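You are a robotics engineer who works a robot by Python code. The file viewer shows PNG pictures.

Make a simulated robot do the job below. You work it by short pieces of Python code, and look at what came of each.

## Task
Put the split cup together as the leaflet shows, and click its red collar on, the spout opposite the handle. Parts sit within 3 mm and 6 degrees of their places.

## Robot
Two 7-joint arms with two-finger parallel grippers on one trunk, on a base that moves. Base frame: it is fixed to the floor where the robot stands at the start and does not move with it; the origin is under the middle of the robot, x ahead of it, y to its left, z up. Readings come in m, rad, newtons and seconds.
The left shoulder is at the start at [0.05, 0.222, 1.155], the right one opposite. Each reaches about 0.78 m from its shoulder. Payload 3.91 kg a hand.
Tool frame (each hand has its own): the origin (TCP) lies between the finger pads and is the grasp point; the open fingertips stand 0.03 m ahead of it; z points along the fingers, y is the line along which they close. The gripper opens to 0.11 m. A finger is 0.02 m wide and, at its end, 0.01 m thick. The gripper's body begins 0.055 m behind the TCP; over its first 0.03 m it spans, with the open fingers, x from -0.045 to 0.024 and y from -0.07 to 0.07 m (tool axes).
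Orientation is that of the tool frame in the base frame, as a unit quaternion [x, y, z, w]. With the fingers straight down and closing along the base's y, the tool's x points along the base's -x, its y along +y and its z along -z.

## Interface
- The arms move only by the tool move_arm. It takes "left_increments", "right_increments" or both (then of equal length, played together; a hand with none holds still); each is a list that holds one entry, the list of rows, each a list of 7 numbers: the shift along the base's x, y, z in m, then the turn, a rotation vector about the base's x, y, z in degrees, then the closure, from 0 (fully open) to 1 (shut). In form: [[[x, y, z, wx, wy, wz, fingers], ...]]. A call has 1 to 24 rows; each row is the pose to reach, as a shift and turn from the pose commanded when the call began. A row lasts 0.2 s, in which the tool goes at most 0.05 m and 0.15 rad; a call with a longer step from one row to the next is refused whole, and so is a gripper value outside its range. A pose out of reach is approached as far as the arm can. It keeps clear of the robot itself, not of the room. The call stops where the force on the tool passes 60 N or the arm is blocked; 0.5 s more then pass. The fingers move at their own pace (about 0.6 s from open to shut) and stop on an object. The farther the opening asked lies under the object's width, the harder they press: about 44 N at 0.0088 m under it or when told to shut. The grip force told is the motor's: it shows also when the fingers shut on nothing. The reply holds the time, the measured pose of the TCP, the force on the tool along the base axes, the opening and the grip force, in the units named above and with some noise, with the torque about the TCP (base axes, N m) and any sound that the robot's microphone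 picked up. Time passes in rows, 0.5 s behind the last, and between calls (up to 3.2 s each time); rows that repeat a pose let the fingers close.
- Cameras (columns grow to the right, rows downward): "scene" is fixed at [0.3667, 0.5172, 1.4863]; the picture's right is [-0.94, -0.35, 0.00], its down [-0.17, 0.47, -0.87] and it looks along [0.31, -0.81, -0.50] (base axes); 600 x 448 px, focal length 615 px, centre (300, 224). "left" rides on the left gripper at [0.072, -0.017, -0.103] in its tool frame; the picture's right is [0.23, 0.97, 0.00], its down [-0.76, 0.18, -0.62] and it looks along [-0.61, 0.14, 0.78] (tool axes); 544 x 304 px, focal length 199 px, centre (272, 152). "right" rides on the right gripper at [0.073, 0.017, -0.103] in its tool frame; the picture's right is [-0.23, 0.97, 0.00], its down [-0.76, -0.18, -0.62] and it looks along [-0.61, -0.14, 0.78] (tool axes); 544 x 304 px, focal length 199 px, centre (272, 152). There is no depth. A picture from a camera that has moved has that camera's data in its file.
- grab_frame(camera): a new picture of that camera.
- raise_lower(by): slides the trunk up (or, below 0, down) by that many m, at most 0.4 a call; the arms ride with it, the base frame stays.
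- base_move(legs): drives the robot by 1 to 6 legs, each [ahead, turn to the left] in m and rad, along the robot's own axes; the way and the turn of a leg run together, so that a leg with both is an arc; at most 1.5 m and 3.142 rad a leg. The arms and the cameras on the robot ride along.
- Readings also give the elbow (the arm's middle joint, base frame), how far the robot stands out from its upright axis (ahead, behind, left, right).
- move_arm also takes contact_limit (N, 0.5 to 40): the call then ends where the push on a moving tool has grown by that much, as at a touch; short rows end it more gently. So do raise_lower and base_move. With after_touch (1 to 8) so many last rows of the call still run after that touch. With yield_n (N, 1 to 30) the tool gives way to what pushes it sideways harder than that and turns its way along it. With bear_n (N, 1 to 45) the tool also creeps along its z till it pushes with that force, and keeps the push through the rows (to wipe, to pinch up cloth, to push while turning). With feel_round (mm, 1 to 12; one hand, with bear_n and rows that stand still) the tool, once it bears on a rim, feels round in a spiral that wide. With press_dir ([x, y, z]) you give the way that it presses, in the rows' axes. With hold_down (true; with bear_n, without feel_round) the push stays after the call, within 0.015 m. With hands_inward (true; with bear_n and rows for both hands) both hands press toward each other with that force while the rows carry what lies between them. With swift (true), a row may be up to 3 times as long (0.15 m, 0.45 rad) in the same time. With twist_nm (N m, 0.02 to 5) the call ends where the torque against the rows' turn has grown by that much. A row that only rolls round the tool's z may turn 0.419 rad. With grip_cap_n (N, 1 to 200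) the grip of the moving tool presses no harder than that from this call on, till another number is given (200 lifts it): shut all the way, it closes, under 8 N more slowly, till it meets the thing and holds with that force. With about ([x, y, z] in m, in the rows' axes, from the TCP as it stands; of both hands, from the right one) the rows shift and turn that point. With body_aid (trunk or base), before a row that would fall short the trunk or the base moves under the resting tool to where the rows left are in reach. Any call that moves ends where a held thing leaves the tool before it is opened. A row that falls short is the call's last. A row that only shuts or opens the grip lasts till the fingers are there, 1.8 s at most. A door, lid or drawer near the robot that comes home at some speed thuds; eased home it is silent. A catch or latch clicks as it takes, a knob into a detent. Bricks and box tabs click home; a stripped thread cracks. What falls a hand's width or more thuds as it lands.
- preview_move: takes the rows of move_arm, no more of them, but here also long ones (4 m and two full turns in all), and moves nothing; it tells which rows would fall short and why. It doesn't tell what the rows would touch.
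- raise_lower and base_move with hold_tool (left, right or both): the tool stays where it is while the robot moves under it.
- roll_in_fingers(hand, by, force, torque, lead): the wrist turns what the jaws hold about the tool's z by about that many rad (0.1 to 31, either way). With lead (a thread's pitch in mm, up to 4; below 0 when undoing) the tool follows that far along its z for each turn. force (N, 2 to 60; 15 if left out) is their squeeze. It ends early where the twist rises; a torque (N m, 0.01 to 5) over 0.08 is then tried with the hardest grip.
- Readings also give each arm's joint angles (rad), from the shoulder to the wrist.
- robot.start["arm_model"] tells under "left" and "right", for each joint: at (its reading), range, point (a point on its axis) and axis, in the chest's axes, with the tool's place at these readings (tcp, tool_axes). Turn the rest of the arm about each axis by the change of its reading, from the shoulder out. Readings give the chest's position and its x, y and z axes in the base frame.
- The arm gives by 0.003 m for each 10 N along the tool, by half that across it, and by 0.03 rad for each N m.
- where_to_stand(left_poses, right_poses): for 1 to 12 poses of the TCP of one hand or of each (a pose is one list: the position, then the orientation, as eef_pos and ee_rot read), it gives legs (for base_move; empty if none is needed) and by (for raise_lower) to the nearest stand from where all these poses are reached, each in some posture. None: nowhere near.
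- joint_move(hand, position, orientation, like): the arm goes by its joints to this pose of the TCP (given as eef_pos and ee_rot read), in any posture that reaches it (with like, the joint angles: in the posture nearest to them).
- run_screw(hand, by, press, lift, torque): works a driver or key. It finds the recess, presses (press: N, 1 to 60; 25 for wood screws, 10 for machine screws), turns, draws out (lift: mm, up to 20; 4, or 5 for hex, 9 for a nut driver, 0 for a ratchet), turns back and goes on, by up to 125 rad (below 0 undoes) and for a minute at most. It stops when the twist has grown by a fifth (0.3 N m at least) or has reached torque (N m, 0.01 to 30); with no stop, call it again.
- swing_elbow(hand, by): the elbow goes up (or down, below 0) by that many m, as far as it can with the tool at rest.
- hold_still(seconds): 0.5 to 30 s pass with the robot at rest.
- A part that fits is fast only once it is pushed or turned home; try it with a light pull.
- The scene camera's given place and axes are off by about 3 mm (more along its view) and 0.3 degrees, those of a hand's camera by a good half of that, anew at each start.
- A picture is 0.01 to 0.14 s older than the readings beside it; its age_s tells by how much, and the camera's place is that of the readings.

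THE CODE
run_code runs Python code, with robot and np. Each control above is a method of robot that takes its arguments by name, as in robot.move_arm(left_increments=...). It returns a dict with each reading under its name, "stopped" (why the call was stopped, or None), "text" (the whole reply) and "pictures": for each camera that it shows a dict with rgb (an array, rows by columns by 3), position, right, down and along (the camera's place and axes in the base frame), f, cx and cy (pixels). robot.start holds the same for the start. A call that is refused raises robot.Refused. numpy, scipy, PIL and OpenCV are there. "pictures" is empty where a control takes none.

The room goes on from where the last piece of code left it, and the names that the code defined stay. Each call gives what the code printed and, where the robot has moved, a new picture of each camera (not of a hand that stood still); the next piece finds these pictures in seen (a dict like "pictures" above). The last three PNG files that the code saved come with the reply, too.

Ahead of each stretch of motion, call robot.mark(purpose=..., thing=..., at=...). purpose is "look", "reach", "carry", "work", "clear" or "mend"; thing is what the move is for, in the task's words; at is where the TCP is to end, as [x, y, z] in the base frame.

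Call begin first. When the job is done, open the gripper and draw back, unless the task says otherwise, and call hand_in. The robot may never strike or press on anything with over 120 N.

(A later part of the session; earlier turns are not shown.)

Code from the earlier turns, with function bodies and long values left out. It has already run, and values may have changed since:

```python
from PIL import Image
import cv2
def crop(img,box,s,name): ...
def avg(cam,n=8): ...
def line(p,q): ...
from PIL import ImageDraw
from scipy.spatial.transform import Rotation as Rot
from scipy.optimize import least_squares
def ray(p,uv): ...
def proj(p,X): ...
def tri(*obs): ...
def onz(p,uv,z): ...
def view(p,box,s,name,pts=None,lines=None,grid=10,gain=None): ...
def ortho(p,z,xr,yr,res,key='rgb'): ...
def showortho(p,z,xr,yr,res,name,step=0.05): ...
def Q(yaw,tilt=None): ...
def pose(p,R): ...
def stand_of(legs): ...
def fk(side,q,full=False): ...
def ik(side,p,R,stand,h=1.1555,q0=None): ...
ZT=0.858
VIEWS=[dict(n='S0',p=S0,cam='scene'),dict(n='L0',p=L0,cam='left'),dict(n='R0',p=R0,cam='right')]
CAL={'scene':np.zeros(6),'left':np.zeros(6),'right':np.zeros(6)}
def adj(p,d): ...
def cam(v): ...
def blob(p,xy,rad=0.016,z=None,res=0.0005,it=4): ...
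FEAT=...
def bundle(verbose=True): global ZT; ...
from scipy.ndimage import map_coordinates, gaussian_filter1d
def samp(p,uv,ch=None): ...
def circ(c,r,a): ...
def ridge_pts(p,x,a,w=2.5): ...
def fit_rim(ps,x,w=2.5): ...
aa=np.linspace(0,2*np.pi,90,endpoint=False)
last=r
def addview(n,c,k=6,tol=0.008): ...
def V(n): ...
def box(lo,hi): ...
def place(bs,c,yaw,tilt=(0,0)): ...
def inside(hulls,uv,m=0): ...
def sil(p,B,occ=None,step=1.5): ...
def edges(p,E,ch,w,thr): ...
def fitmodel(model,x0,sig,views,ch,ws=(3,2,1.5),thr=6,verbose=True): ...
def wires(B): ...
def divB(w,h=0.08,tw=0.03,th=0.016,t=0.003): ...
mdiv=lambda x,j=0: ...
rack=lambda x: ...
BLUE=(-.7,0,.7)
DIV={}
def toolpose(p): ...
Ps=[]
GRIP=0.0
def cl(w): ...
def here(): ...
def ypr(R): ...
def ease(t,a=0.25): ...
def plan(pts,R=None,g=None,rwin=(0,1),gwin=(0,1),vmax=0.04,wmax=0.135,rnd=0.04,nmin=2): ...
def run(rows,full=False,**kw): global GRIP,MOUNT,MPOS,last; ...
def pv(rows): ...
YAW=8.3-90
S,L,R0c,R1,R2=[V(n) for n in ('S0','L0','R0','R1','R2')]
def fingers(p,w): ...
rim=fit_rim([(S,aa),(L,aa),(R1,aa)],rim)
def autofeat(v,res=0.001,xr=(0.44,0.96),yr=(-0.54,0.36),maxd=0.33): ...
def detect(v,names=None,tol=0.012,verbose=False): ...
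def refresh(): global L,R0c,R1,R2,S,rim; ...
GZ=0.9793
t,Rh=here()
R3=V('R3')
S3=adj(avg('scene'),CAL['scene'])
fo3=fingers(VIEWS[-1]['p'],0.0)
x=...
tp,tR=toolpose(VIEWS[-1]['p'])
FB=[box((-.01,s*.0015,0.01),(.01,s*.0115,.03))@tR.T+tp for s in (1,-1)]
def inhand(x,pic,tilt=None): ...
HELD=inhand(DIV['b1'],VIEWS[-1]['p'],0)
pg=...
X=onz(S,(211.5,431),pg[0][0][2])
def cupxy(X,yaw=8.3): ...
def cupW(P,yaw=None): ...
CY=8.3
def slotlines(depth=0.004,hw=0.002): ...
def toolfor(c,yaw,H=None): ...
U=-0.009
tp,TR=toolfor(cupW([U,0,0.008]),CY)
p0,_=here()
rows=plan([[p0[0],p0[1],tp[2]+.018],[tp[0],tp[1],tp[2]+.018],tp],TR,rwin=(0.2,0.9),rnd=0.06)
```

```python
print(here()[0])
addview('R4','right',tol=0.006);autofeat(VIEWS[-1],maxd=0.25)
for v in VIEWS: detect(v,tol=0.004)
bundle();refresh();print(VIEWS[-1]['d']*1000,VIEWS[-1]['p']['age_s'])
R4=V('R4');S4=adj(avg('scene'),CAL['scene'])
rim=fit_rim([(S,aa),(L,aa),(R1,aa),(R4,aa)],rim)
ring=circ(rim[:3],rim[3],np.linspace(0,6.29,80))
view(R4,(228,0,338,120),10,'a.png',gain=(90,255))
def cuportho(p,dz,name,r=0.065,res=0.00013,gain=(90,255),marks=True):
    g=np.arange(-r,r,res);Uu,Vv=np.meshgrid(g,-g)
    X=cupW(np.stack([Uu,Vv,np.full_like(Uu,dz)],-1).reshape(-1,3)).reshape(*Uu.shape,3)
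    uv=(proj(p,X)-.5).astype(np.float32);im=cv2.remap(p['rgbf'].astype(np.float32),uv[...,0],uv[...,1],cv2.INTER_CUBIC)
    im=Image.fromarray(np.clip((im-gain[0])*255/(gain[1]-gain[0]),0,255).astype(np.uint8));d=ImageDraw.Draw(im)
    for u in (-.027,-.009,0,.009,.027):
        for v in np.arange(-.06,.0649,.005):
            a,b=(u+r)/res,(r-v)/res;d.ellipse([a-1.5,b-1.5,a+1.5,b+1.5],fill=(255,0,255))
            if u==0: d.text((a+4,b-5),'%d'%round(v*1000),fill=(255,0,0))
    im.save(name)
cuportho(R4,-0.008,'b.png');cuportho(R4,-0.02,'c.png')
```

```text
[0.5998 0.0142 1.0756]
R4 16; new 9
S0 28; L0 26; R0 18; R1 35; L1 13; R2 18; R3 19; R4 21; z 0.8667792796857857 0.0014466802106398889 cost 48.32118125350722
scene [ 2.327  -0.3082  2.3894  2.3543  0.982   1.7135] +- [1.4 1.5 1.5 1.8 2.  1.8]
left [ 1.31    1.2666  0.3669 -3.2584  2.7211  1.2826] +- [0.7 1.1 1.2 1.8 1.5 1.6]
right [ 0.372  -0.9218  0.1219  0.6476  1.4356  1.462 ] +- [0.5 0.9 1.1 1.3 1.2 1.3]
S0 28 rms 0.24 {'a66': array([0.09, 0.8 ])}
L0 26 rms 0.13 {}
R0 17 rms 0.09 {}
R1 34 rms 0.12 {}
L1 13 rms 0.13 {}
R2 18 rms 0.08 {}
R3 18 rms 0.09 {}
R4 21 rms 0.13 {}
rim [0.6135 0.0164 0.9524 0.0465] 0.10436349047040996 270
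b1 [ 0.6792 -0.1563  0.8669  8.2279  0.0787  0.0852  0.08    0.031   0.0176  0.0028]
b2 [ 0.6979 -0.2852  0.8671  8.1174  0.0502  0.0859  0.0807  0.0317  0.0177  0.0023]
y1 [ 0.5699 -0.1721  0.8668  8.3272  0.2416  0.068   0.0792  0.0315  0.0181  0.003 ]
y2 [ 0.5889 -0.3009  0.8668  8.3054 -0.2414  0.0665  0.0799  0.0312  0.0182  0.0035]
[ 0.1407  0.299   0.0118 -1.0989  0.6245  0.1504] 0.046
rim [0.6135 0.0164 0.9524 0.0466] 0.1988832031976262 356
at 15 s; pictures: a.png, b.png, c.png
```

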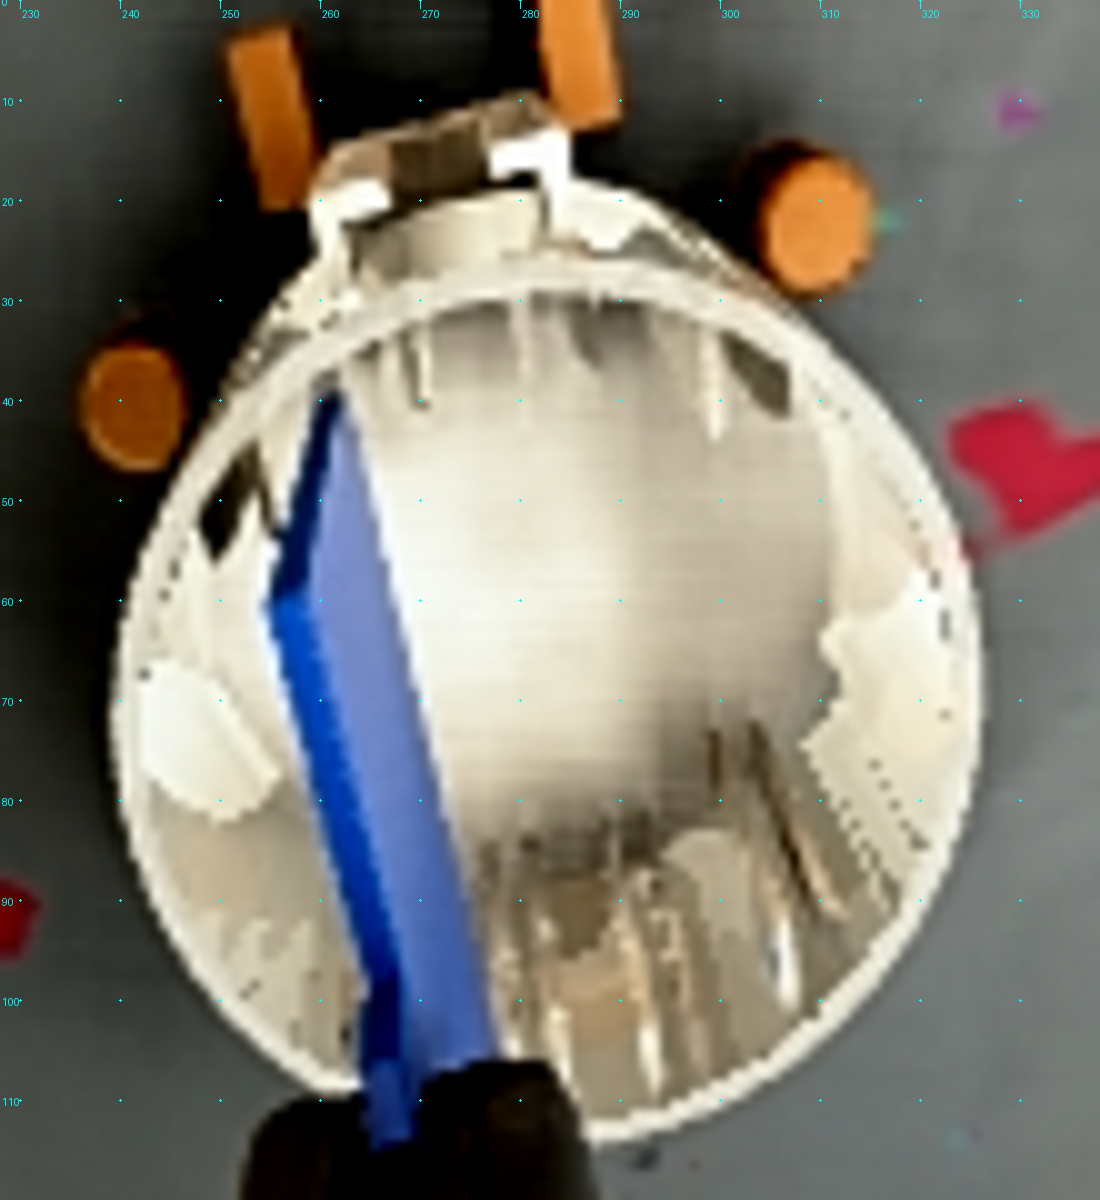

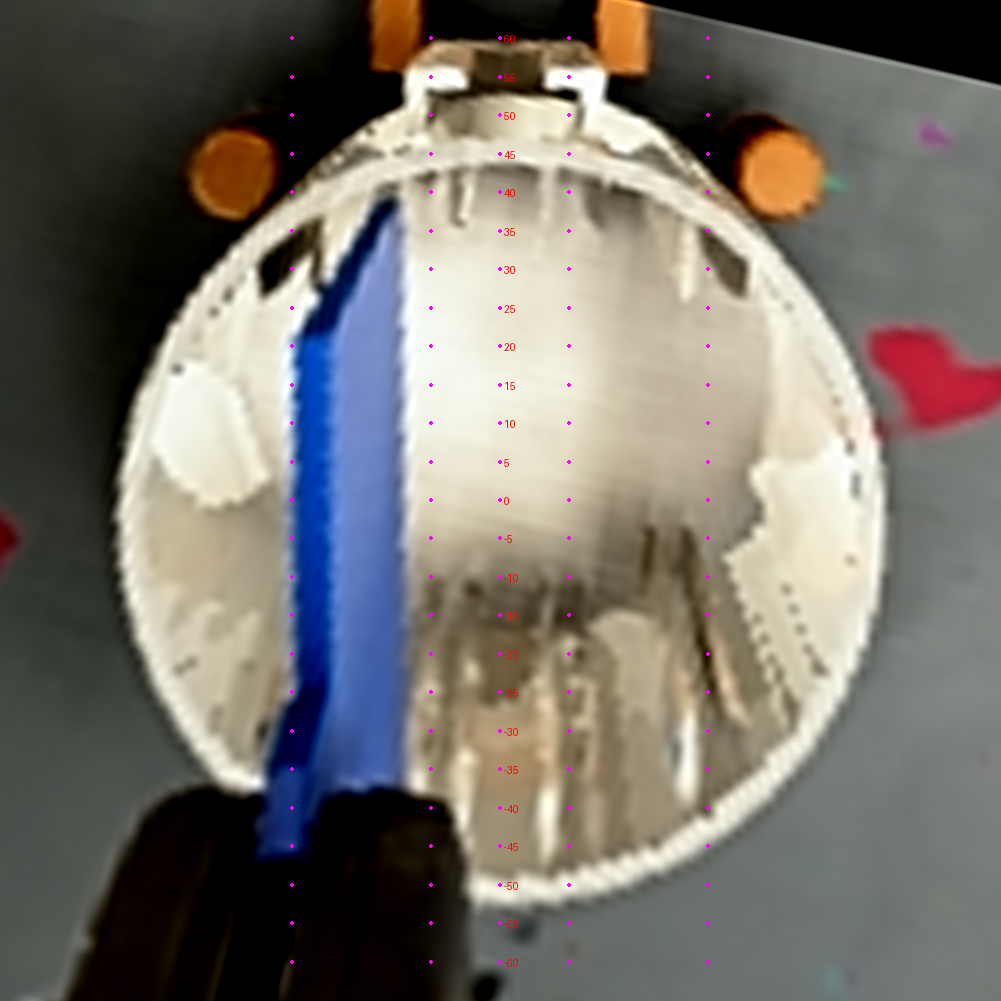

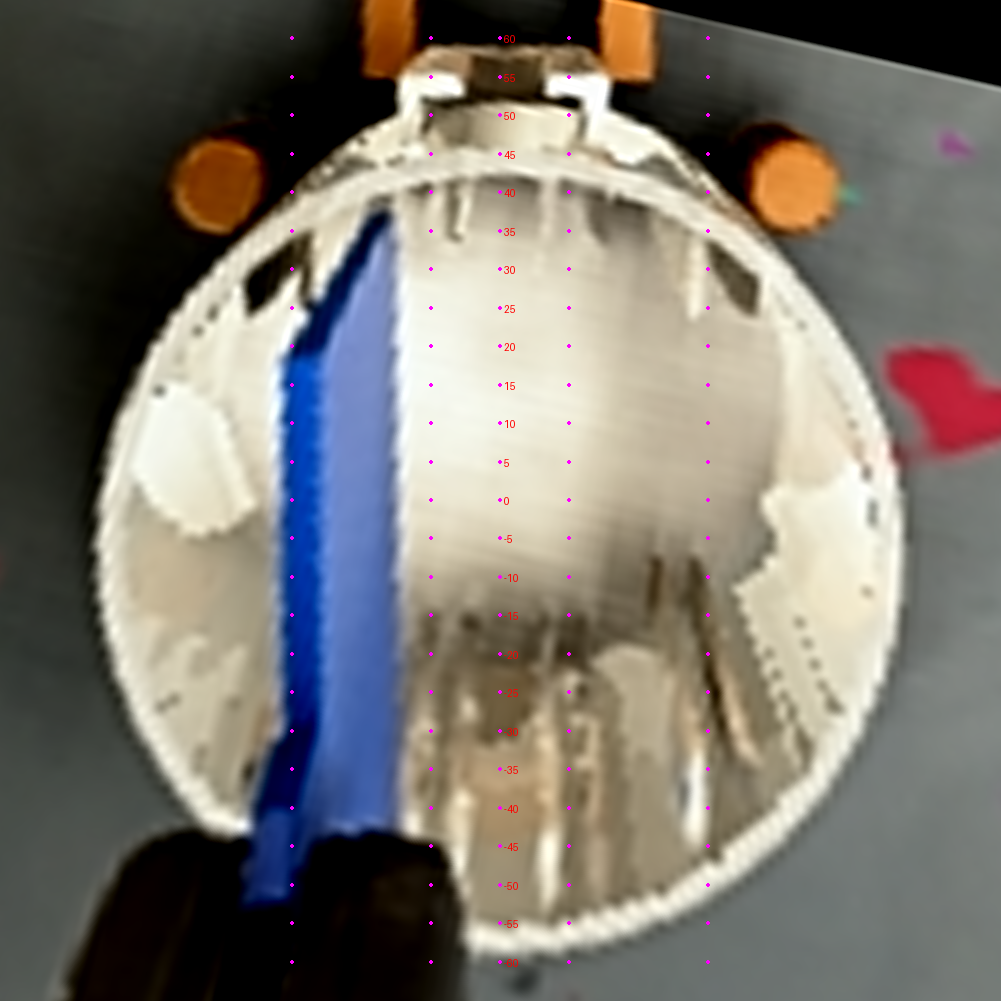

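```python
def ridge_pts(p,x,a,w=2.5):
    uv=proj(p,circ(x[:3],x[3],a));t=proj(p,circ(x[:3],x[3],a+1e-3))-uv;t/=np.linalg.norm(t,axis=1,keepdims=True);n=np.c_[-t[:,1],t[:,0]]
    wd=np.abs(((proj(p,circ(x[:3],x[3]+.003,a))-uv)*n).sum(1))
    s=np.arange(-w-4,w+4.01,0.1)
    g=samp(p,uv[:,None]+s[None,:,None]*n[:,None],[.33,.33,.33])[...,0]
    d1=gaussian_filter1d(g,4,axis=1,order=1)*10;out=[];st=[]
    for i in range(len(a)):
        h=max(8,int(round(wd[i]*5)));up=np.roll(d1[i],h);dn=-np.roll(d1[i],-h)
        sc=np.sqrt(np.clip(up,0,None)*np.clip(dn,0,None));sc[np.abs(s)>w]=0;k=sc.argmax();out.append(s[k]);st.append(sc[k])
    return uv+n*np.array(out)[:,None],n,np.array(st)
rim=fit_rim([(S,aa),(L,aa),(R1,aa),(R4,aa)],rim)
def rim1(p):
    q,n,st=ridge_pts(p,rim,aa,2.5)
    s=least_squares(lambda c:(((proj(p,circ([c[0],c[1],rim[2]],c[2],aa))-q)*n).sum(1))[st>4],[rim[0],rim[1],rim[3]],loss='cauchy',f_scale=.2,x_scale=1e-3)
    return cupxy([*s.x[:2],rim[2]])[:2].round(2),round(s.x[2]*1000,2),len(s.fun),np.median(np.abs(s.fun)).round(2)
for n,p in [('S',S),('L',L),('R1',R1),('R4',R4),('R4raw',adj(VIEWS[-1]['p'],CAL['right']))]: print(n,rim1(p))
def heldB(pic,x,w,H=None):
    H=HELD if H is None else H
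    tp,tR=toolpose(pic);piv=np.array([0,0,0.092]);D=Rot.from_rotvec(np.radians(x[3:6]))
    return np.array([(H[1].apply(D.apply(b-piv)+piv+x[:3])+H[0])@tR.T+tp for b in divB(w,t=x[6])])
def checkdiv(w,ch,k=4):
    global RN,SN,RP
    RP=avg('right',k);RN=adj(RP,CAL['right']);SN=adj(avg('scene',k),CAL['scene']);fo=fingers(RP,0.0)
    x=fitmodel(lambda x,j:heldB(RP,x,w),np.r_[np.zeros(6),.003],[.001,.001,.001,1,1,1,.0005],[(RN,fo),(SN,fo)],ch)
    for nm,xx in (('as gripped',np.r_[np.zeros(6),.003]),('seen',x)):
        B=heldB(RP,xx,w)[0];c=cupxy(B,CY)
        print(nm,'bottom -v',c[[0,4]].mean(0).round(1),'+v',c[[2,6]].mean(0).round(1),'mid',c[[0,2,4,6]].mean(0).round(1),'top mid',c[[1,3,5,7]].mean(0).round(1))
    return x
x=checkdiv(.0855,BLUE)
view(SN,(205,300,300,430),9,'a.png',lines=wires(heldB(RP,x,.0855)))
view(RN,(228,0,338,120),9,'b.png',lines=wires(heldB(RP,x,.0855)))
```

```text
rim [0.6137 0.0163 0.9523 0.0465] 0.10289831602537547 350
S (array([0.04, 0.  ]), np.float64(46.45), 90, np.float64(0.08))
L (array([-0.19,  0.14]), np.float64(46.33), 87, np.float64(0.1))
R1 (array([-0.15,  0.11]), np.float64(46.64), 89, np.float64(0.12))
R4 (array([ 0.05, -0.08]), np.float64(46.58), 85, np.float64(0.2))
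R4raw (array([-0.06,  0.58]), np.float64(46.52), 85, np.float64(0.2))
 fit [ 0.0008 -0.0006 -0.0005 -0.6099 -0.3223  0.1653  0.0026] +- [0.0001 0.0003 0.0002 0.3002 0.0752 0.1083 0.0001] [(79, np.float64(0.15), np.float64(-0.09)), (97, np.float64(0.14), np.float64(0.05))]
as gripped bottom -v [-14.6 -42.7   7. ] +v [-14.6  42.8   7.2] mid [-14.6   0.    7.1] top mid [-14.4  -0.2  87.1]
seen bottom -v [-13.1 -44.3   7. ] +v [-13.4  41.2   6.3] mid [-13.2  -1.5   6.6] top mid [-13.5  -0.9  86.6]
at 15 s; pictures: a.png, b.png
```

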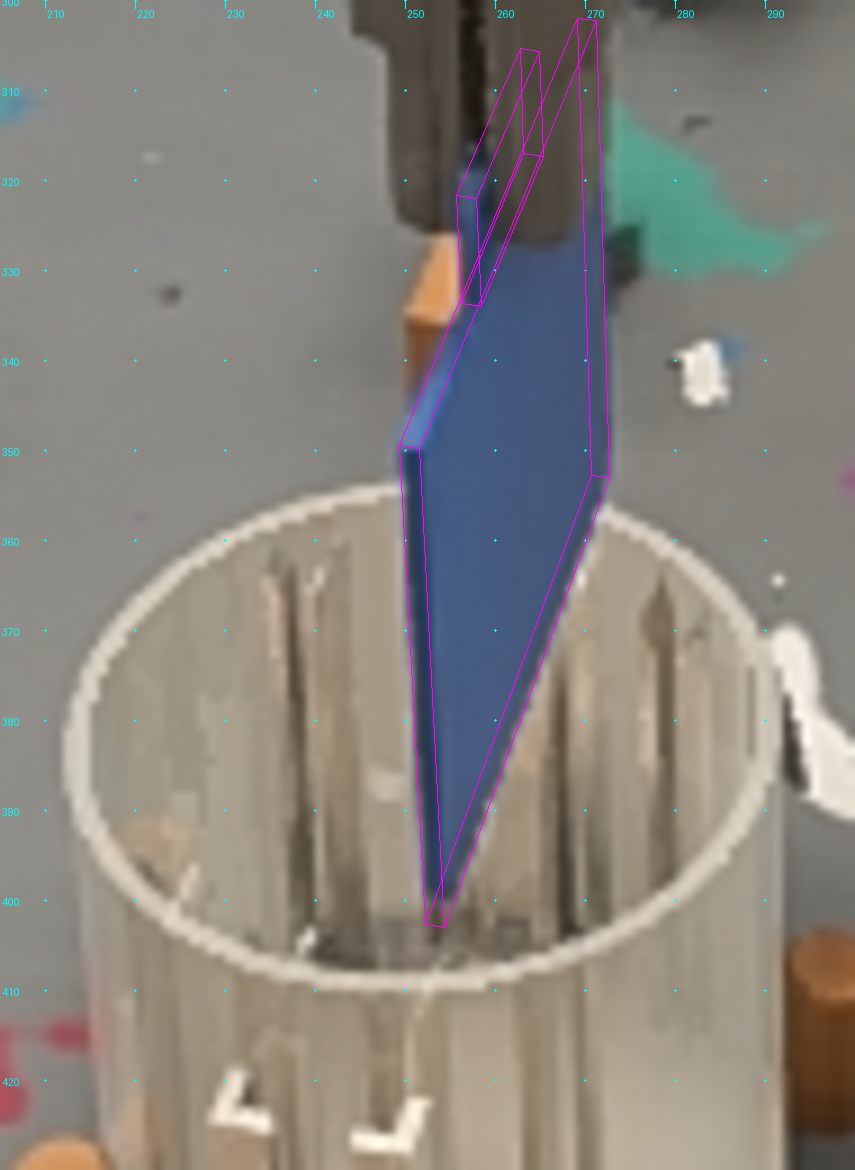

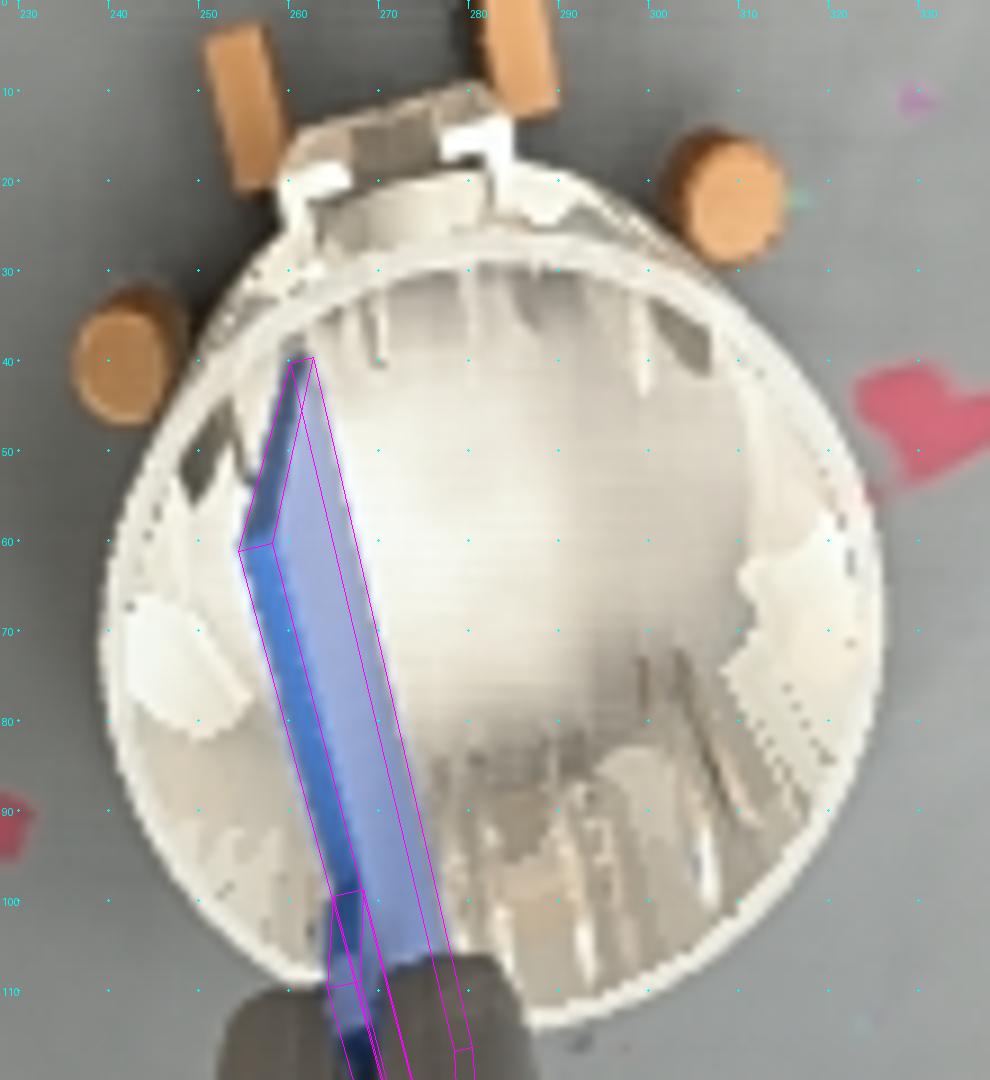

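```python
def rel(d,n,g=None,rv=(0,0,0),yaw=None,a=0.25):
    Rz=Rot.from_euler('z',CY if yaw is None else yaw,degrees=True);d=Rz.apply(np.array(d,float)/1000);rv=Rz.apply(np.array(rv,float));g=GRIP if g is None else g
    return [[*map(float,d*t),*map(float,rv*t),float(GRIP+(g-GRIP)*t)] for t in ease(np.arange(1,n+1)/n,a)]
def where(w=.0855):
    c=cupxy(heldB(robot.grab_frame(camera='right')['pictures']['right'],np.r_[np.zeros(6),.003],w)[0],CY)
    print('bottom -v',c[[0,4]].mean(0).round(1),'+v',c[[2,6]].mean(0).round(1),'mid',c[[0,2,4,6]].mean(0).round(1),'top mid',c[[1,3,5,7]].mean(0).round(1));return c[[0,2,4,6]].mean(0)
run(rel([4.6,0.4,-3],3));x=checkdiv(.0855,BLUE);print(rim1(RN))
```

```text
t 15.6 stop None | tcp [0.6063 0.0155 1.0743] (np.float64(-81.53), array([ 0.11, -0.2 ])) read [0.6082, 0.0144, 1.0731] F [-0.4, -0.3, -0.2] T [0.01, 0.0, 0.0] w 0.0017 43.7
    ["right joints allow a turn about the tool's z of: [3.491, -2.793]"] q [-0.559, 2.361, 0.562, 1.824, -0.963, 1.288, -0.354] el [0.5332, -0.26, 1.3327] chest z 1.1556
 fit [ 0.001   0.0008  0.0012 -0.1847 -0.4473 -0.0221  0.0024] +- [0.0001 0.0003 0.0002 0.2976 0.0766 0.0994 0.0001] [(79, np.float64(0.15), np.float64(0.05)), (96, np.float64(0.11), np.float64(-0.02))]
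as gripped bottom -v [ -7.9 -42.5   5.7] +v [-8.  43.   5.9] mid [-7.9  0.2  5.8] top mid [-7.8  0.1 85.8]
seen bottom -v [ -6.1 -42.    7. ] +v [-6.2 43.5  6.9] mid [-6.2  0.8  7. ] top mid [-6.7  0.9 87. ]
(array([-1.14,  0.28]), np.float64(46.71), 80, np.float64(0.13))
at 16 s; pictures: scene, right
```

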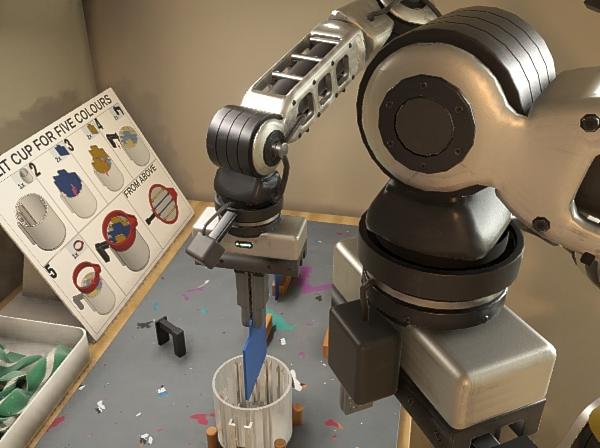

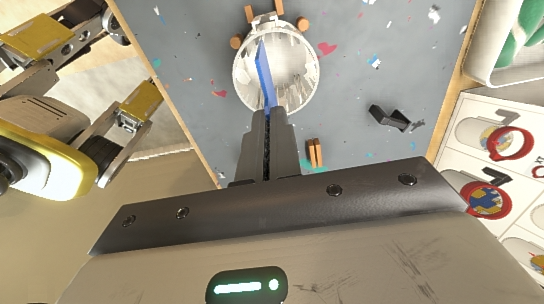

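```python
def loc(pic,userim=True,verbose=True):
    v=dict(n='',p=pic,cam='right');import io,contextlib
    with contextlib.redirect_stdout(io.StringIO()): detect(v,tol=0.005)
    X=np.array([[*FEAT[n][0],ZT] for n in v['obs']]).reshape(-1,3);uv=np.array(list(v['obs'].values())).reshape(-1,2);p0=cam(v)
    if userim:
        q,n,st=ridge_pts(p0,rim,aa,2.5);ok=(st>4)&(q[:,1]>3)
    def f(d):
        p=adj(adj(pic,d),CAL['right']);e=[((proj(p,X)-uv)/0.25).ravel()]
        if userim: e.append((((proj(p,circ(rim[:3],rim[3],aa))-q)*n).sum(1))[ok]/0.5)
        e=np.concatenate(e);return np.r_[np.sign(e)*np.sqrt(4*np.log1p(e*e/4)),d/np.array([.0008]*3+[.0015]*3)]
    s=least_squares(f,np.zeros(6),x_scale=1e-3)
    if verbose: print('loc',len(X),(s.x*1000).round(2))
    return adj(pic,s.x)
def checkdiv(w,ch,k=4):
    global RN,SN,RP
    RP=loc(avg('right',k));RN=adj(RP,CAL['right']);SN=adj(avg('scene',k),CAL['scene']);fo=fingers(RP,0.0)
    x=fitmodel(lambda x,j:heldB(RP,x,w),np.r_[np.zeros(6),.003],[.001,.001,.001,1,1,1,.0005],[(RN,fo),(SN,fo)],ch,verbose=False)
    for nm,xx in (('as gripped',np.r_[np.zeros(6),.003]),('seen',x)):
        B=heldB(RP,xx,w)[0];c=cupxy(B,CY)
        print(nm,'bottom -v',c[[0,4]].mean(0).round(1),'+v',c[[2,6]].mean(0).round(1),'mid',c[[0,2,4,6]].mean(0).round(1),'top mid',c[[1,3,5,7]].mean(0).round(1))
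    return x
HELD=inhand(DIV['b1'],loc(VIEWS[6]['p'],False),0);print(HELD[0])
checkdiv(.0855,BLUE)
r=robot.hold_still(seconds=1.0);print(r['t'],r['right_eef_pos'],r['right_joint angles'],r['right_wrist_force'],here()[0])
checkdiv(.0855,BLUE);
```

```text
loc 19 [-0.43 -0.41  0.46  0.29  0.17  0.43]
[-0.0002 -0.0003  0.1159]
loc 19 [ 0.86 -0.23  0.98  0.37  1.33  0.88]
as gripped bottom -v [ -6.2 -43.2   5.1] +v [-6.3 42.3  5.2] mid [-6.3 -0.5  5.2] top mid [-6.2 -0.6 85.2]
seen bottom -v [ -5.2 -44.1   4.9] +v [-5.5 41.4  4.2] mid [-5.4 -1.4  4.5] top mid [-5.8 -0.7 84.5]
16.6 [0.6081, 0.0142, 1.073] [-0.559, 2.361, 0.562, 1.824, -0.963, 1.288, -0.353] [0.4, -0.5, 0.0] [0.606  0.0153 1.0742]
loc 19 [ 0.9  -0.26  0.92  0.1   1.25  0.75]
as gripped bottom -v [ -6.4 -43.3   5.1] +v [-6.6 42.2  5.2] mid [-6.5 -0.6  5.1] top mid [-6.4 -0.7 85.1]
seen bottom -v [ -5.4 -44.    5.5] +v [-5.6 41.5  4.6] mid [-5.5 -1.3  5.1] top mid [-5.9 -0.5 85.1]
at 17 s; pictures: scene
```

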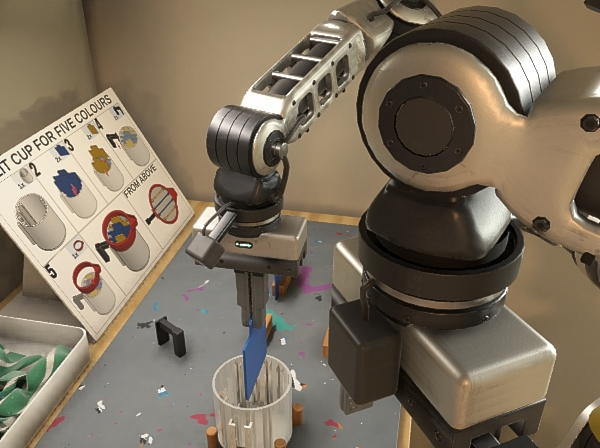

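```python
t,R_=toolpose(RP);CMD=[(t+np.array(r['right_eef_pos']))/2,Rot.from_matrix(R_)]
meas=here
def here(): return CMD[0].copy(),CMD[1]
def run(rows,full=False,**kw):
    global last,GRIP
    r=robot.move_arm(right_increments=[rows],**kw);last=r;GRIP=rows[-1][6]
    t,Rh=meas()
    if r['stopped'] or any(k in kw for k in ('bear_n','yield_n')):
        CMD[:]=[(t+np.array(r['right_eef_pos']))/2,Rh]
    else: CMD[:]=[CMD[0]+rows[-1][:3],Rot.from_rotvec(np.radians(rows[-1][3:6]))*CMD[1]]
    skip=('left_','right_','chest','stands','robot x','trunk','t:','right joints')
    print('t',r['t'],'stop',r['stopped'],'| cmd',CMD[0],'cam',t,ypr(Rh),'read',r['right_eef_pos'],'F',r['right_wrist_force'],'T',r['right_torque'],'w',r['right_gripper_width'],r['right_gripper_force'])
    print('   ',[l for l in r['text'].split('\n') if full or not l.startswith(skip) or ('mean' in l and 'left' not in l)],'q',r['right_joint angles'],'el',r['right_elbow'],'chest z',r['chest position'][2])
    return r
run(rel([-2.8,0.8,-3],4));x=checkdiv(.0855,BLUE)
```

```text
t 17.7 stop None | cmd [0.6047 0.0149 1.0702] cam [0.6058 0.0154 1.0691] (np.float64(-81.53), array([ 0.  , -0.25])) read [0.6066, 0.0145, 1.069] F [0.4, -0.4, 0.1] T [-0.01, -0.03, -0.01] w 0.0017 44.3
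    [] q [-0.565, 2.363, 0.56, 1.831, -0.969, 1.276, -0.346] el [0.5348, -0.2564, 1.3309] chest z 1.1556
loc 18 [-0.19 -0.61 -0.27  0.74  0.07  0.63]
as gripped bottom -v [ -7.6 -42.    0.7] +v [-7.7 43.5  0.7] mid [-7.7  0.7  0.7] top mid [-7.6  0.7 80.7]
seen bottom -v [ -6.6 -42.3   0.6] +v [-6.8 43.2  0.2] mid [-6.7  0.4  0.4] top mid [-7.1  0.8 80.4]
at 18 s; pictures: scene, right
```

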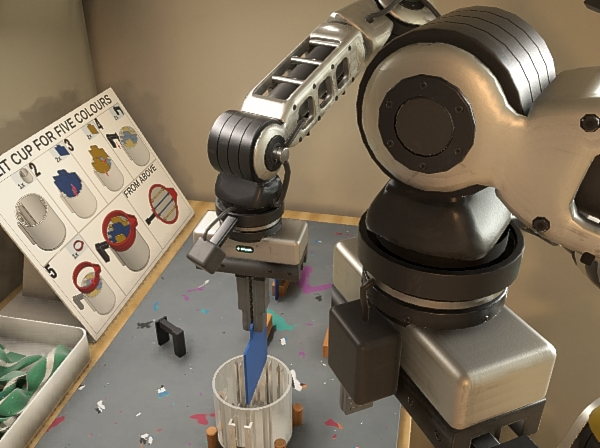

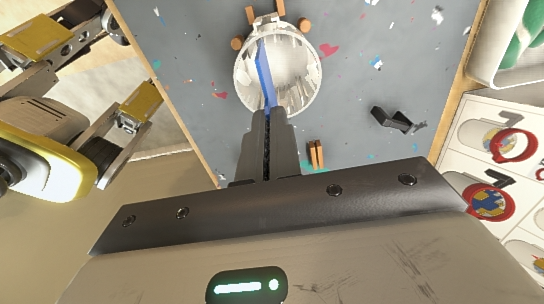

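```python
def relrows(ds,g=None):
    Rz=Rot.from_euler('z',CY,degrees=True)
    return [[*map(float,Rz.apply(np.array(d,float)/1000)),0,0,0,GRIP if g is None else g] for d in ds]
run(relrows([[-.7,-.3,-3],[-.8,-.3,-7],[-.8,-.3,-12],[-.8,-.3,-17],[-.8,-.3,-22]]),contact_limit=4);x=checkdiv(.0855,BLUE)
view(SN,(205,320,300,440),9,'a.png',gain=(50,230));cuportho(RN,-.008,'b.png')
```

```text
t 19.1 stop None | cmd [0.604  0.0145 1.0482] cam [0.6031 0.0164 1.0477] (np.float64(-81.58), array([-0.01, -0.16])) read [0.6057, 0.0172, 1.0473] F [0.0, -0.7, -1.3] T [0.01, 0.02, -0.02] w 0.0017 44.0
    [] q [-0.6, 2.363, 0.543, 1.859, -0.998, 1.218, -0.325] el [0.5389, -0.2502, 1.3259] chest z 1.1556
loc 16 [ 0.31  0.25 -0.05  1.92  3.44  1.78]
as gripped bottom -v [ -9.1 -41.5 -20.5] +v [ -9.3  44.  -20.5] mid [ -9.2   1.3 -20.5] top mid [-9.3  1.2 59.5]
seen bottom -v [ -8.1 -40.8 -19.8] +v [ -8.2  44.7 -19.9] mid [ -8.2   2.  -19.8] top mid [-8.7  2.1 60.2]
at 19 s; pictures: scene, right, a.png, b.png
```

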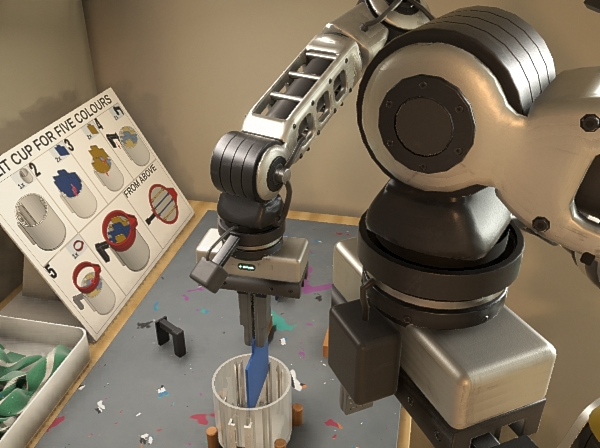

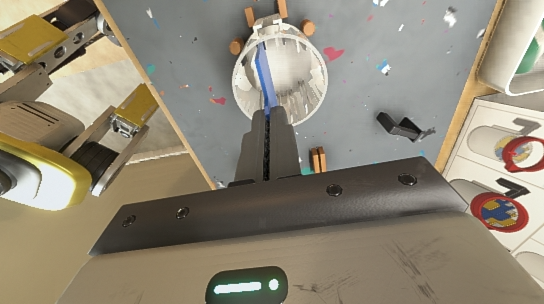

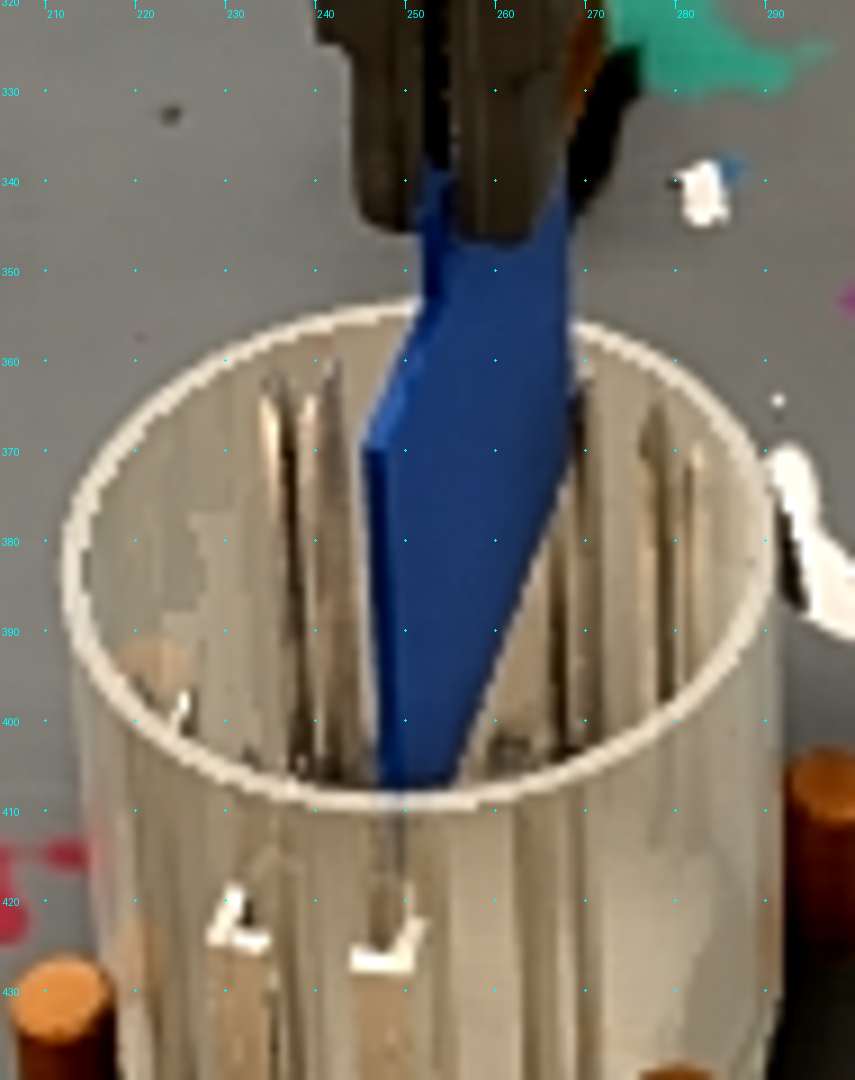

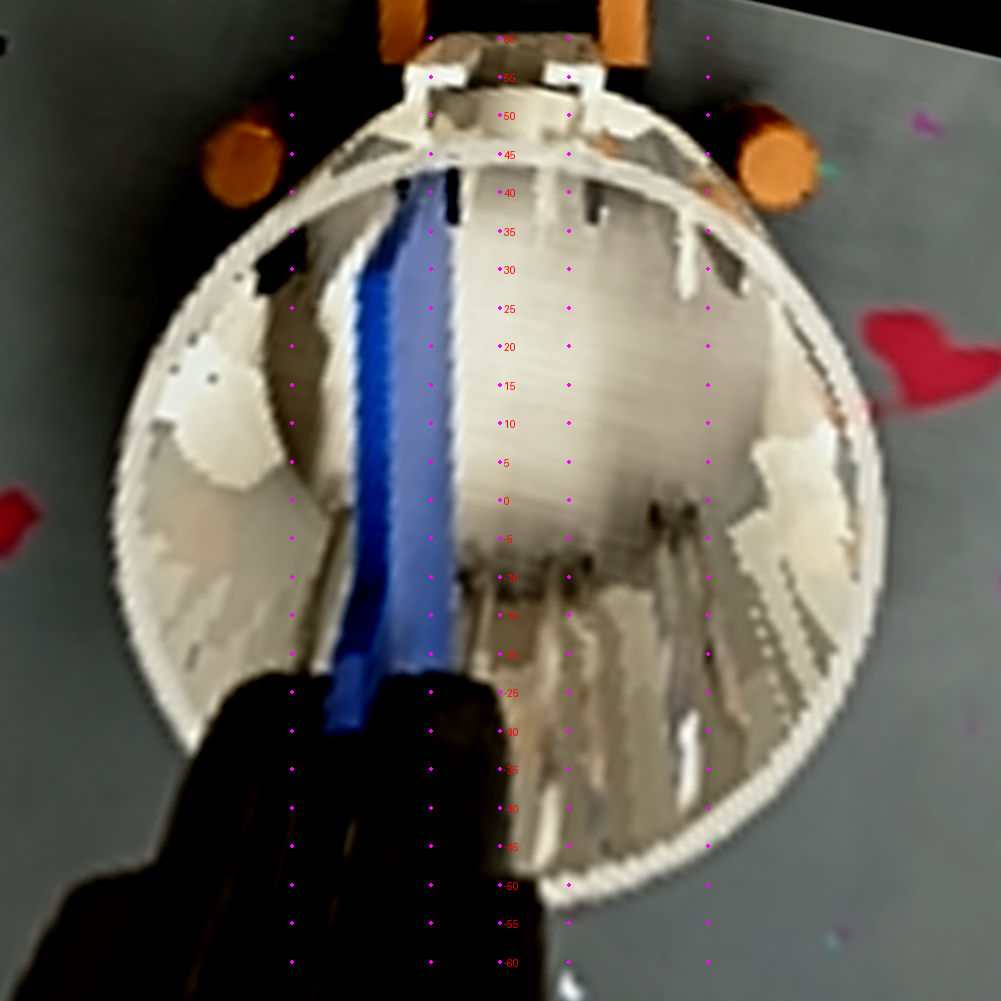

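```python
run(relrows([[0,-1,-z] for z in list(range(5,61,5))+[63,65,67]]),contact_limit=6);x=checkdiv(.0855,BLUE)
view(SN,(205,320,300,440),9,'a.png',gain=(50,230))
```

```text
t 22.6 stop stopped in row 15 (right hand): the force on the tool changed by as much as was asked; the commanded pose now lies on the row's line, as far along as the tool got | cmd [0.6049 0.0148 0.9868] cam [0.6034 0.0149 0.988 ] (np.float64(-81.66), array([ 0.05, -0.19])) read [0.6065, 0.0147, 0.9857] F [-1.4, -0.8, 0.7] T [-0.01, 0.01, 0.01] w 0.0017 44.2
    ["stopped in row 15 (right hand): the force on the tool changed by as much as was asked; the commanded pose now lies on the row's line, as far along as the tool got"] q [-0.716, 2.372, 0.489, 1.897, -1.091, 1.058, -0.281] el [0.5541, -0.239, 1.3088] chest z 1.1555
loc 13 [-0.71 -1.08  0.31  0.62  6.59  1.9 ]
as gripped bottom -v [ -9.2 -42.3 -81.1] +v [ -9.4  43.2 -81.2] mid [ -9.3   0.4 -81.2] top mid [-9.6  0.5 -1.2]
seen bottom -v [ -8.3 -38.3 -81.4] +v [ -8.4  47.2 -79.2] mid [ -8.3   4.5 -80.3] top mid [-8.9  2.4 -0.3]
at 23 s; pictures: scene, right, a.png
```

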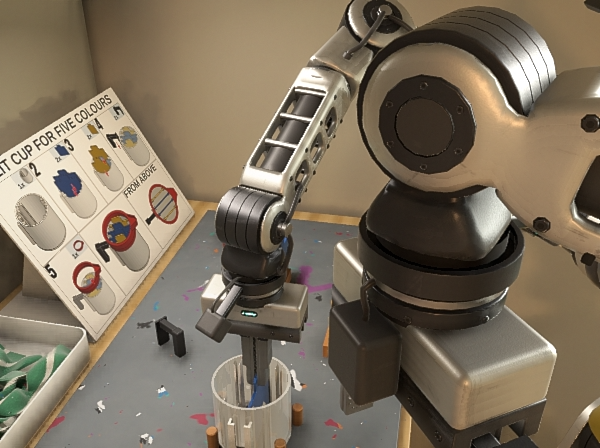

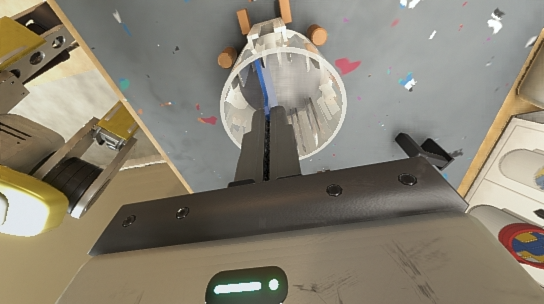

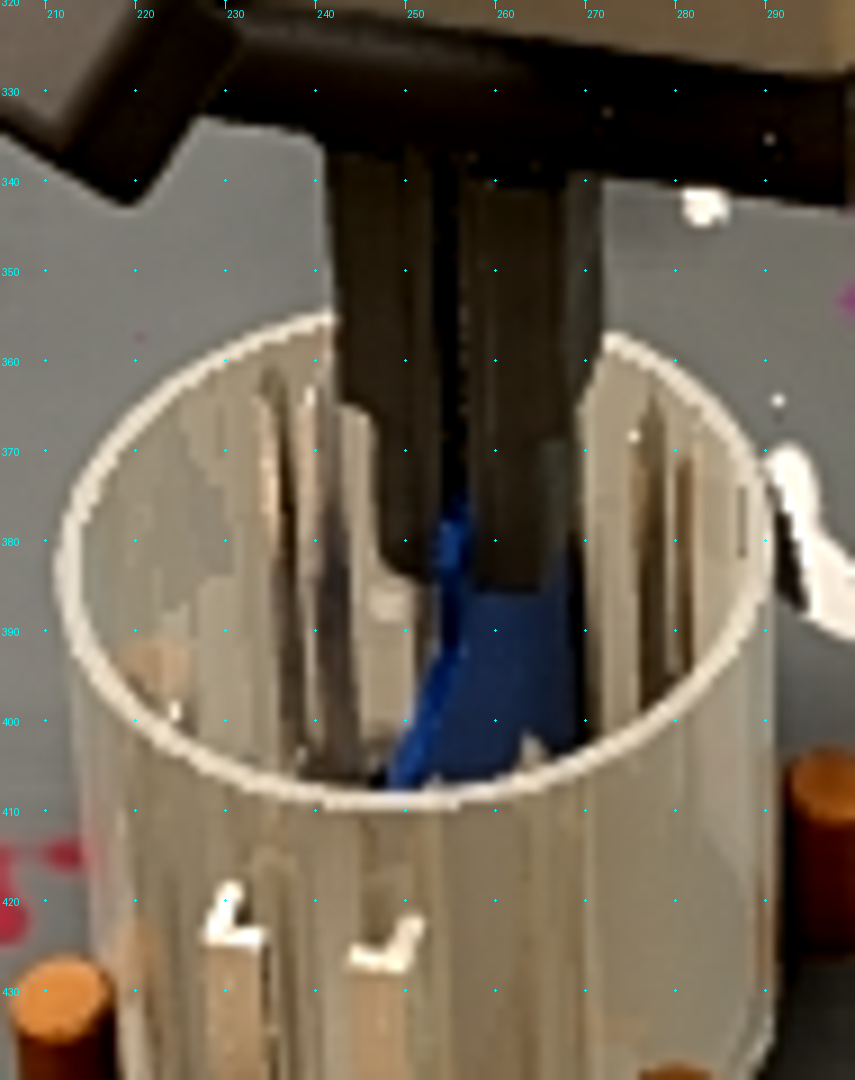

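```python
def release_and_reach(name,label,prev,w0=0.016):
    b=DIV[name];p0,_=here()
    robot.mark(purpose='clear',thing=prev,at=[p0[0],p0[1],p0[2]+0.02])
    run([[0,0,0,0,0,0,cl(w0)]])
    robot.mark(purpose='reach',thing=label,at=[b[0],b[1],GZ])
    rows=plan([[p0[0],p0[1],1.055],[b[0],b[1],1.055],[b[0],b[1],GZ+.012]],Q(YAW),cl(0.024),gwin=(0.2,0.5),rnd=0.04,vmax=0.04)
    e=rows[-1]
    rows+=[[e[0],e[1],e[2]-dz,*e[3:6],cl(w)] for dz,w in ((.007,.024),(.011,.02),(.012,.016))]
    pv(rows);run(rows)
def checkgrasp(name,ch):
    global RP,RN
    RP=loc(avg('right',4),False);RN=adj(RP,CAL['right']);t,R=toolpose(RP);b=DIV[name]
    fo=fingers(RP,last['right_gripper_width']-.001)
    x=fitmodel(mdiv,b,[.001,.001,.0003,1,1,.0002,.0002,.0003,.0003,.0005],[(RN,lambda x:list(rack(x))+fo)],ch,verbose=False)
    Rz=Rot.from_euler('z',-8.3,degrees=True)
    print('tool',t,ypr(Rot.from_matrix(R)),'div-tool (u,v)',(Rz.apply(b[:3]-t)*1000).round(1),'refit',(Rz.apply(x[:3]-t)*1000).round(1),x[3:5])
    view(RN,(205,20,335,150),7,'a.png',lines=wires(mdiv(b)))
    return x
release_and_reach('b2','second blue divider','first blue divider');checkgrasp('b2',BLUE)
SN=adj(avg('scene',4),CAL['scene']);print(rim1(SN));view(SN,(205,330,300,440),9,'b.png',gain=(50,230))
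```

```text
t 23.1 stop None | cmd [0.6049 0.0148 0.9868] cam [0.6034 0.0149 0.988 ] (np.float64(-81.66), array([ 0.04, -0.16])) read [0.6064, 0.0147, 0.9857] F [-0.2, 0.5, 0.4] T [-0.03, 0.0, -0.02] w 0.0158 0.1
    ['right_mean force: [0.21, 0.42, 0.06]'] q [-0.717, 2.372, 0.489, 1.897, -1.091, 1.059, -0.281] el [0.5541, -0.239, 1.3088] chest z 1.1556
16 every row is in reach
t 26.6 stop None | cmd [ 0.6979 -0.2852  0.9793] cam [ 0.6973 -0.285   0.9784] (np.float64(-81.56), array([0.  , 0.05])) read [0.6992, -0.2849, 0.9783] F [-0.7, 0.0, -0.2] T [0.02, 0.03, -0.01] w 0.0157 0.0
    [] q [0.576, 1.96, -0.86, 1.744, -1.281, 1.283, -1.086] el [0.4636, -0.4344, 1.2455] chest z 1.1555
loc 7 [ 0.48 -0.1  -0.09 -0.17  0.73  0.36]
tool [ 0.6979 -0.285   0.9784] (np.float64(-81.55), array([-0.01,  0.  ])) div-tool (u,v) [   0.    -0.3 -111.3] refit [   0.1   -0.4 -111.3] [ 8.6764 -0.162 ]
(array([1.23, 0.14]), np.float64(46.41), 90, np.float64(0.08))
at 27 s; pictures: scene, right, a.png, b.png
```

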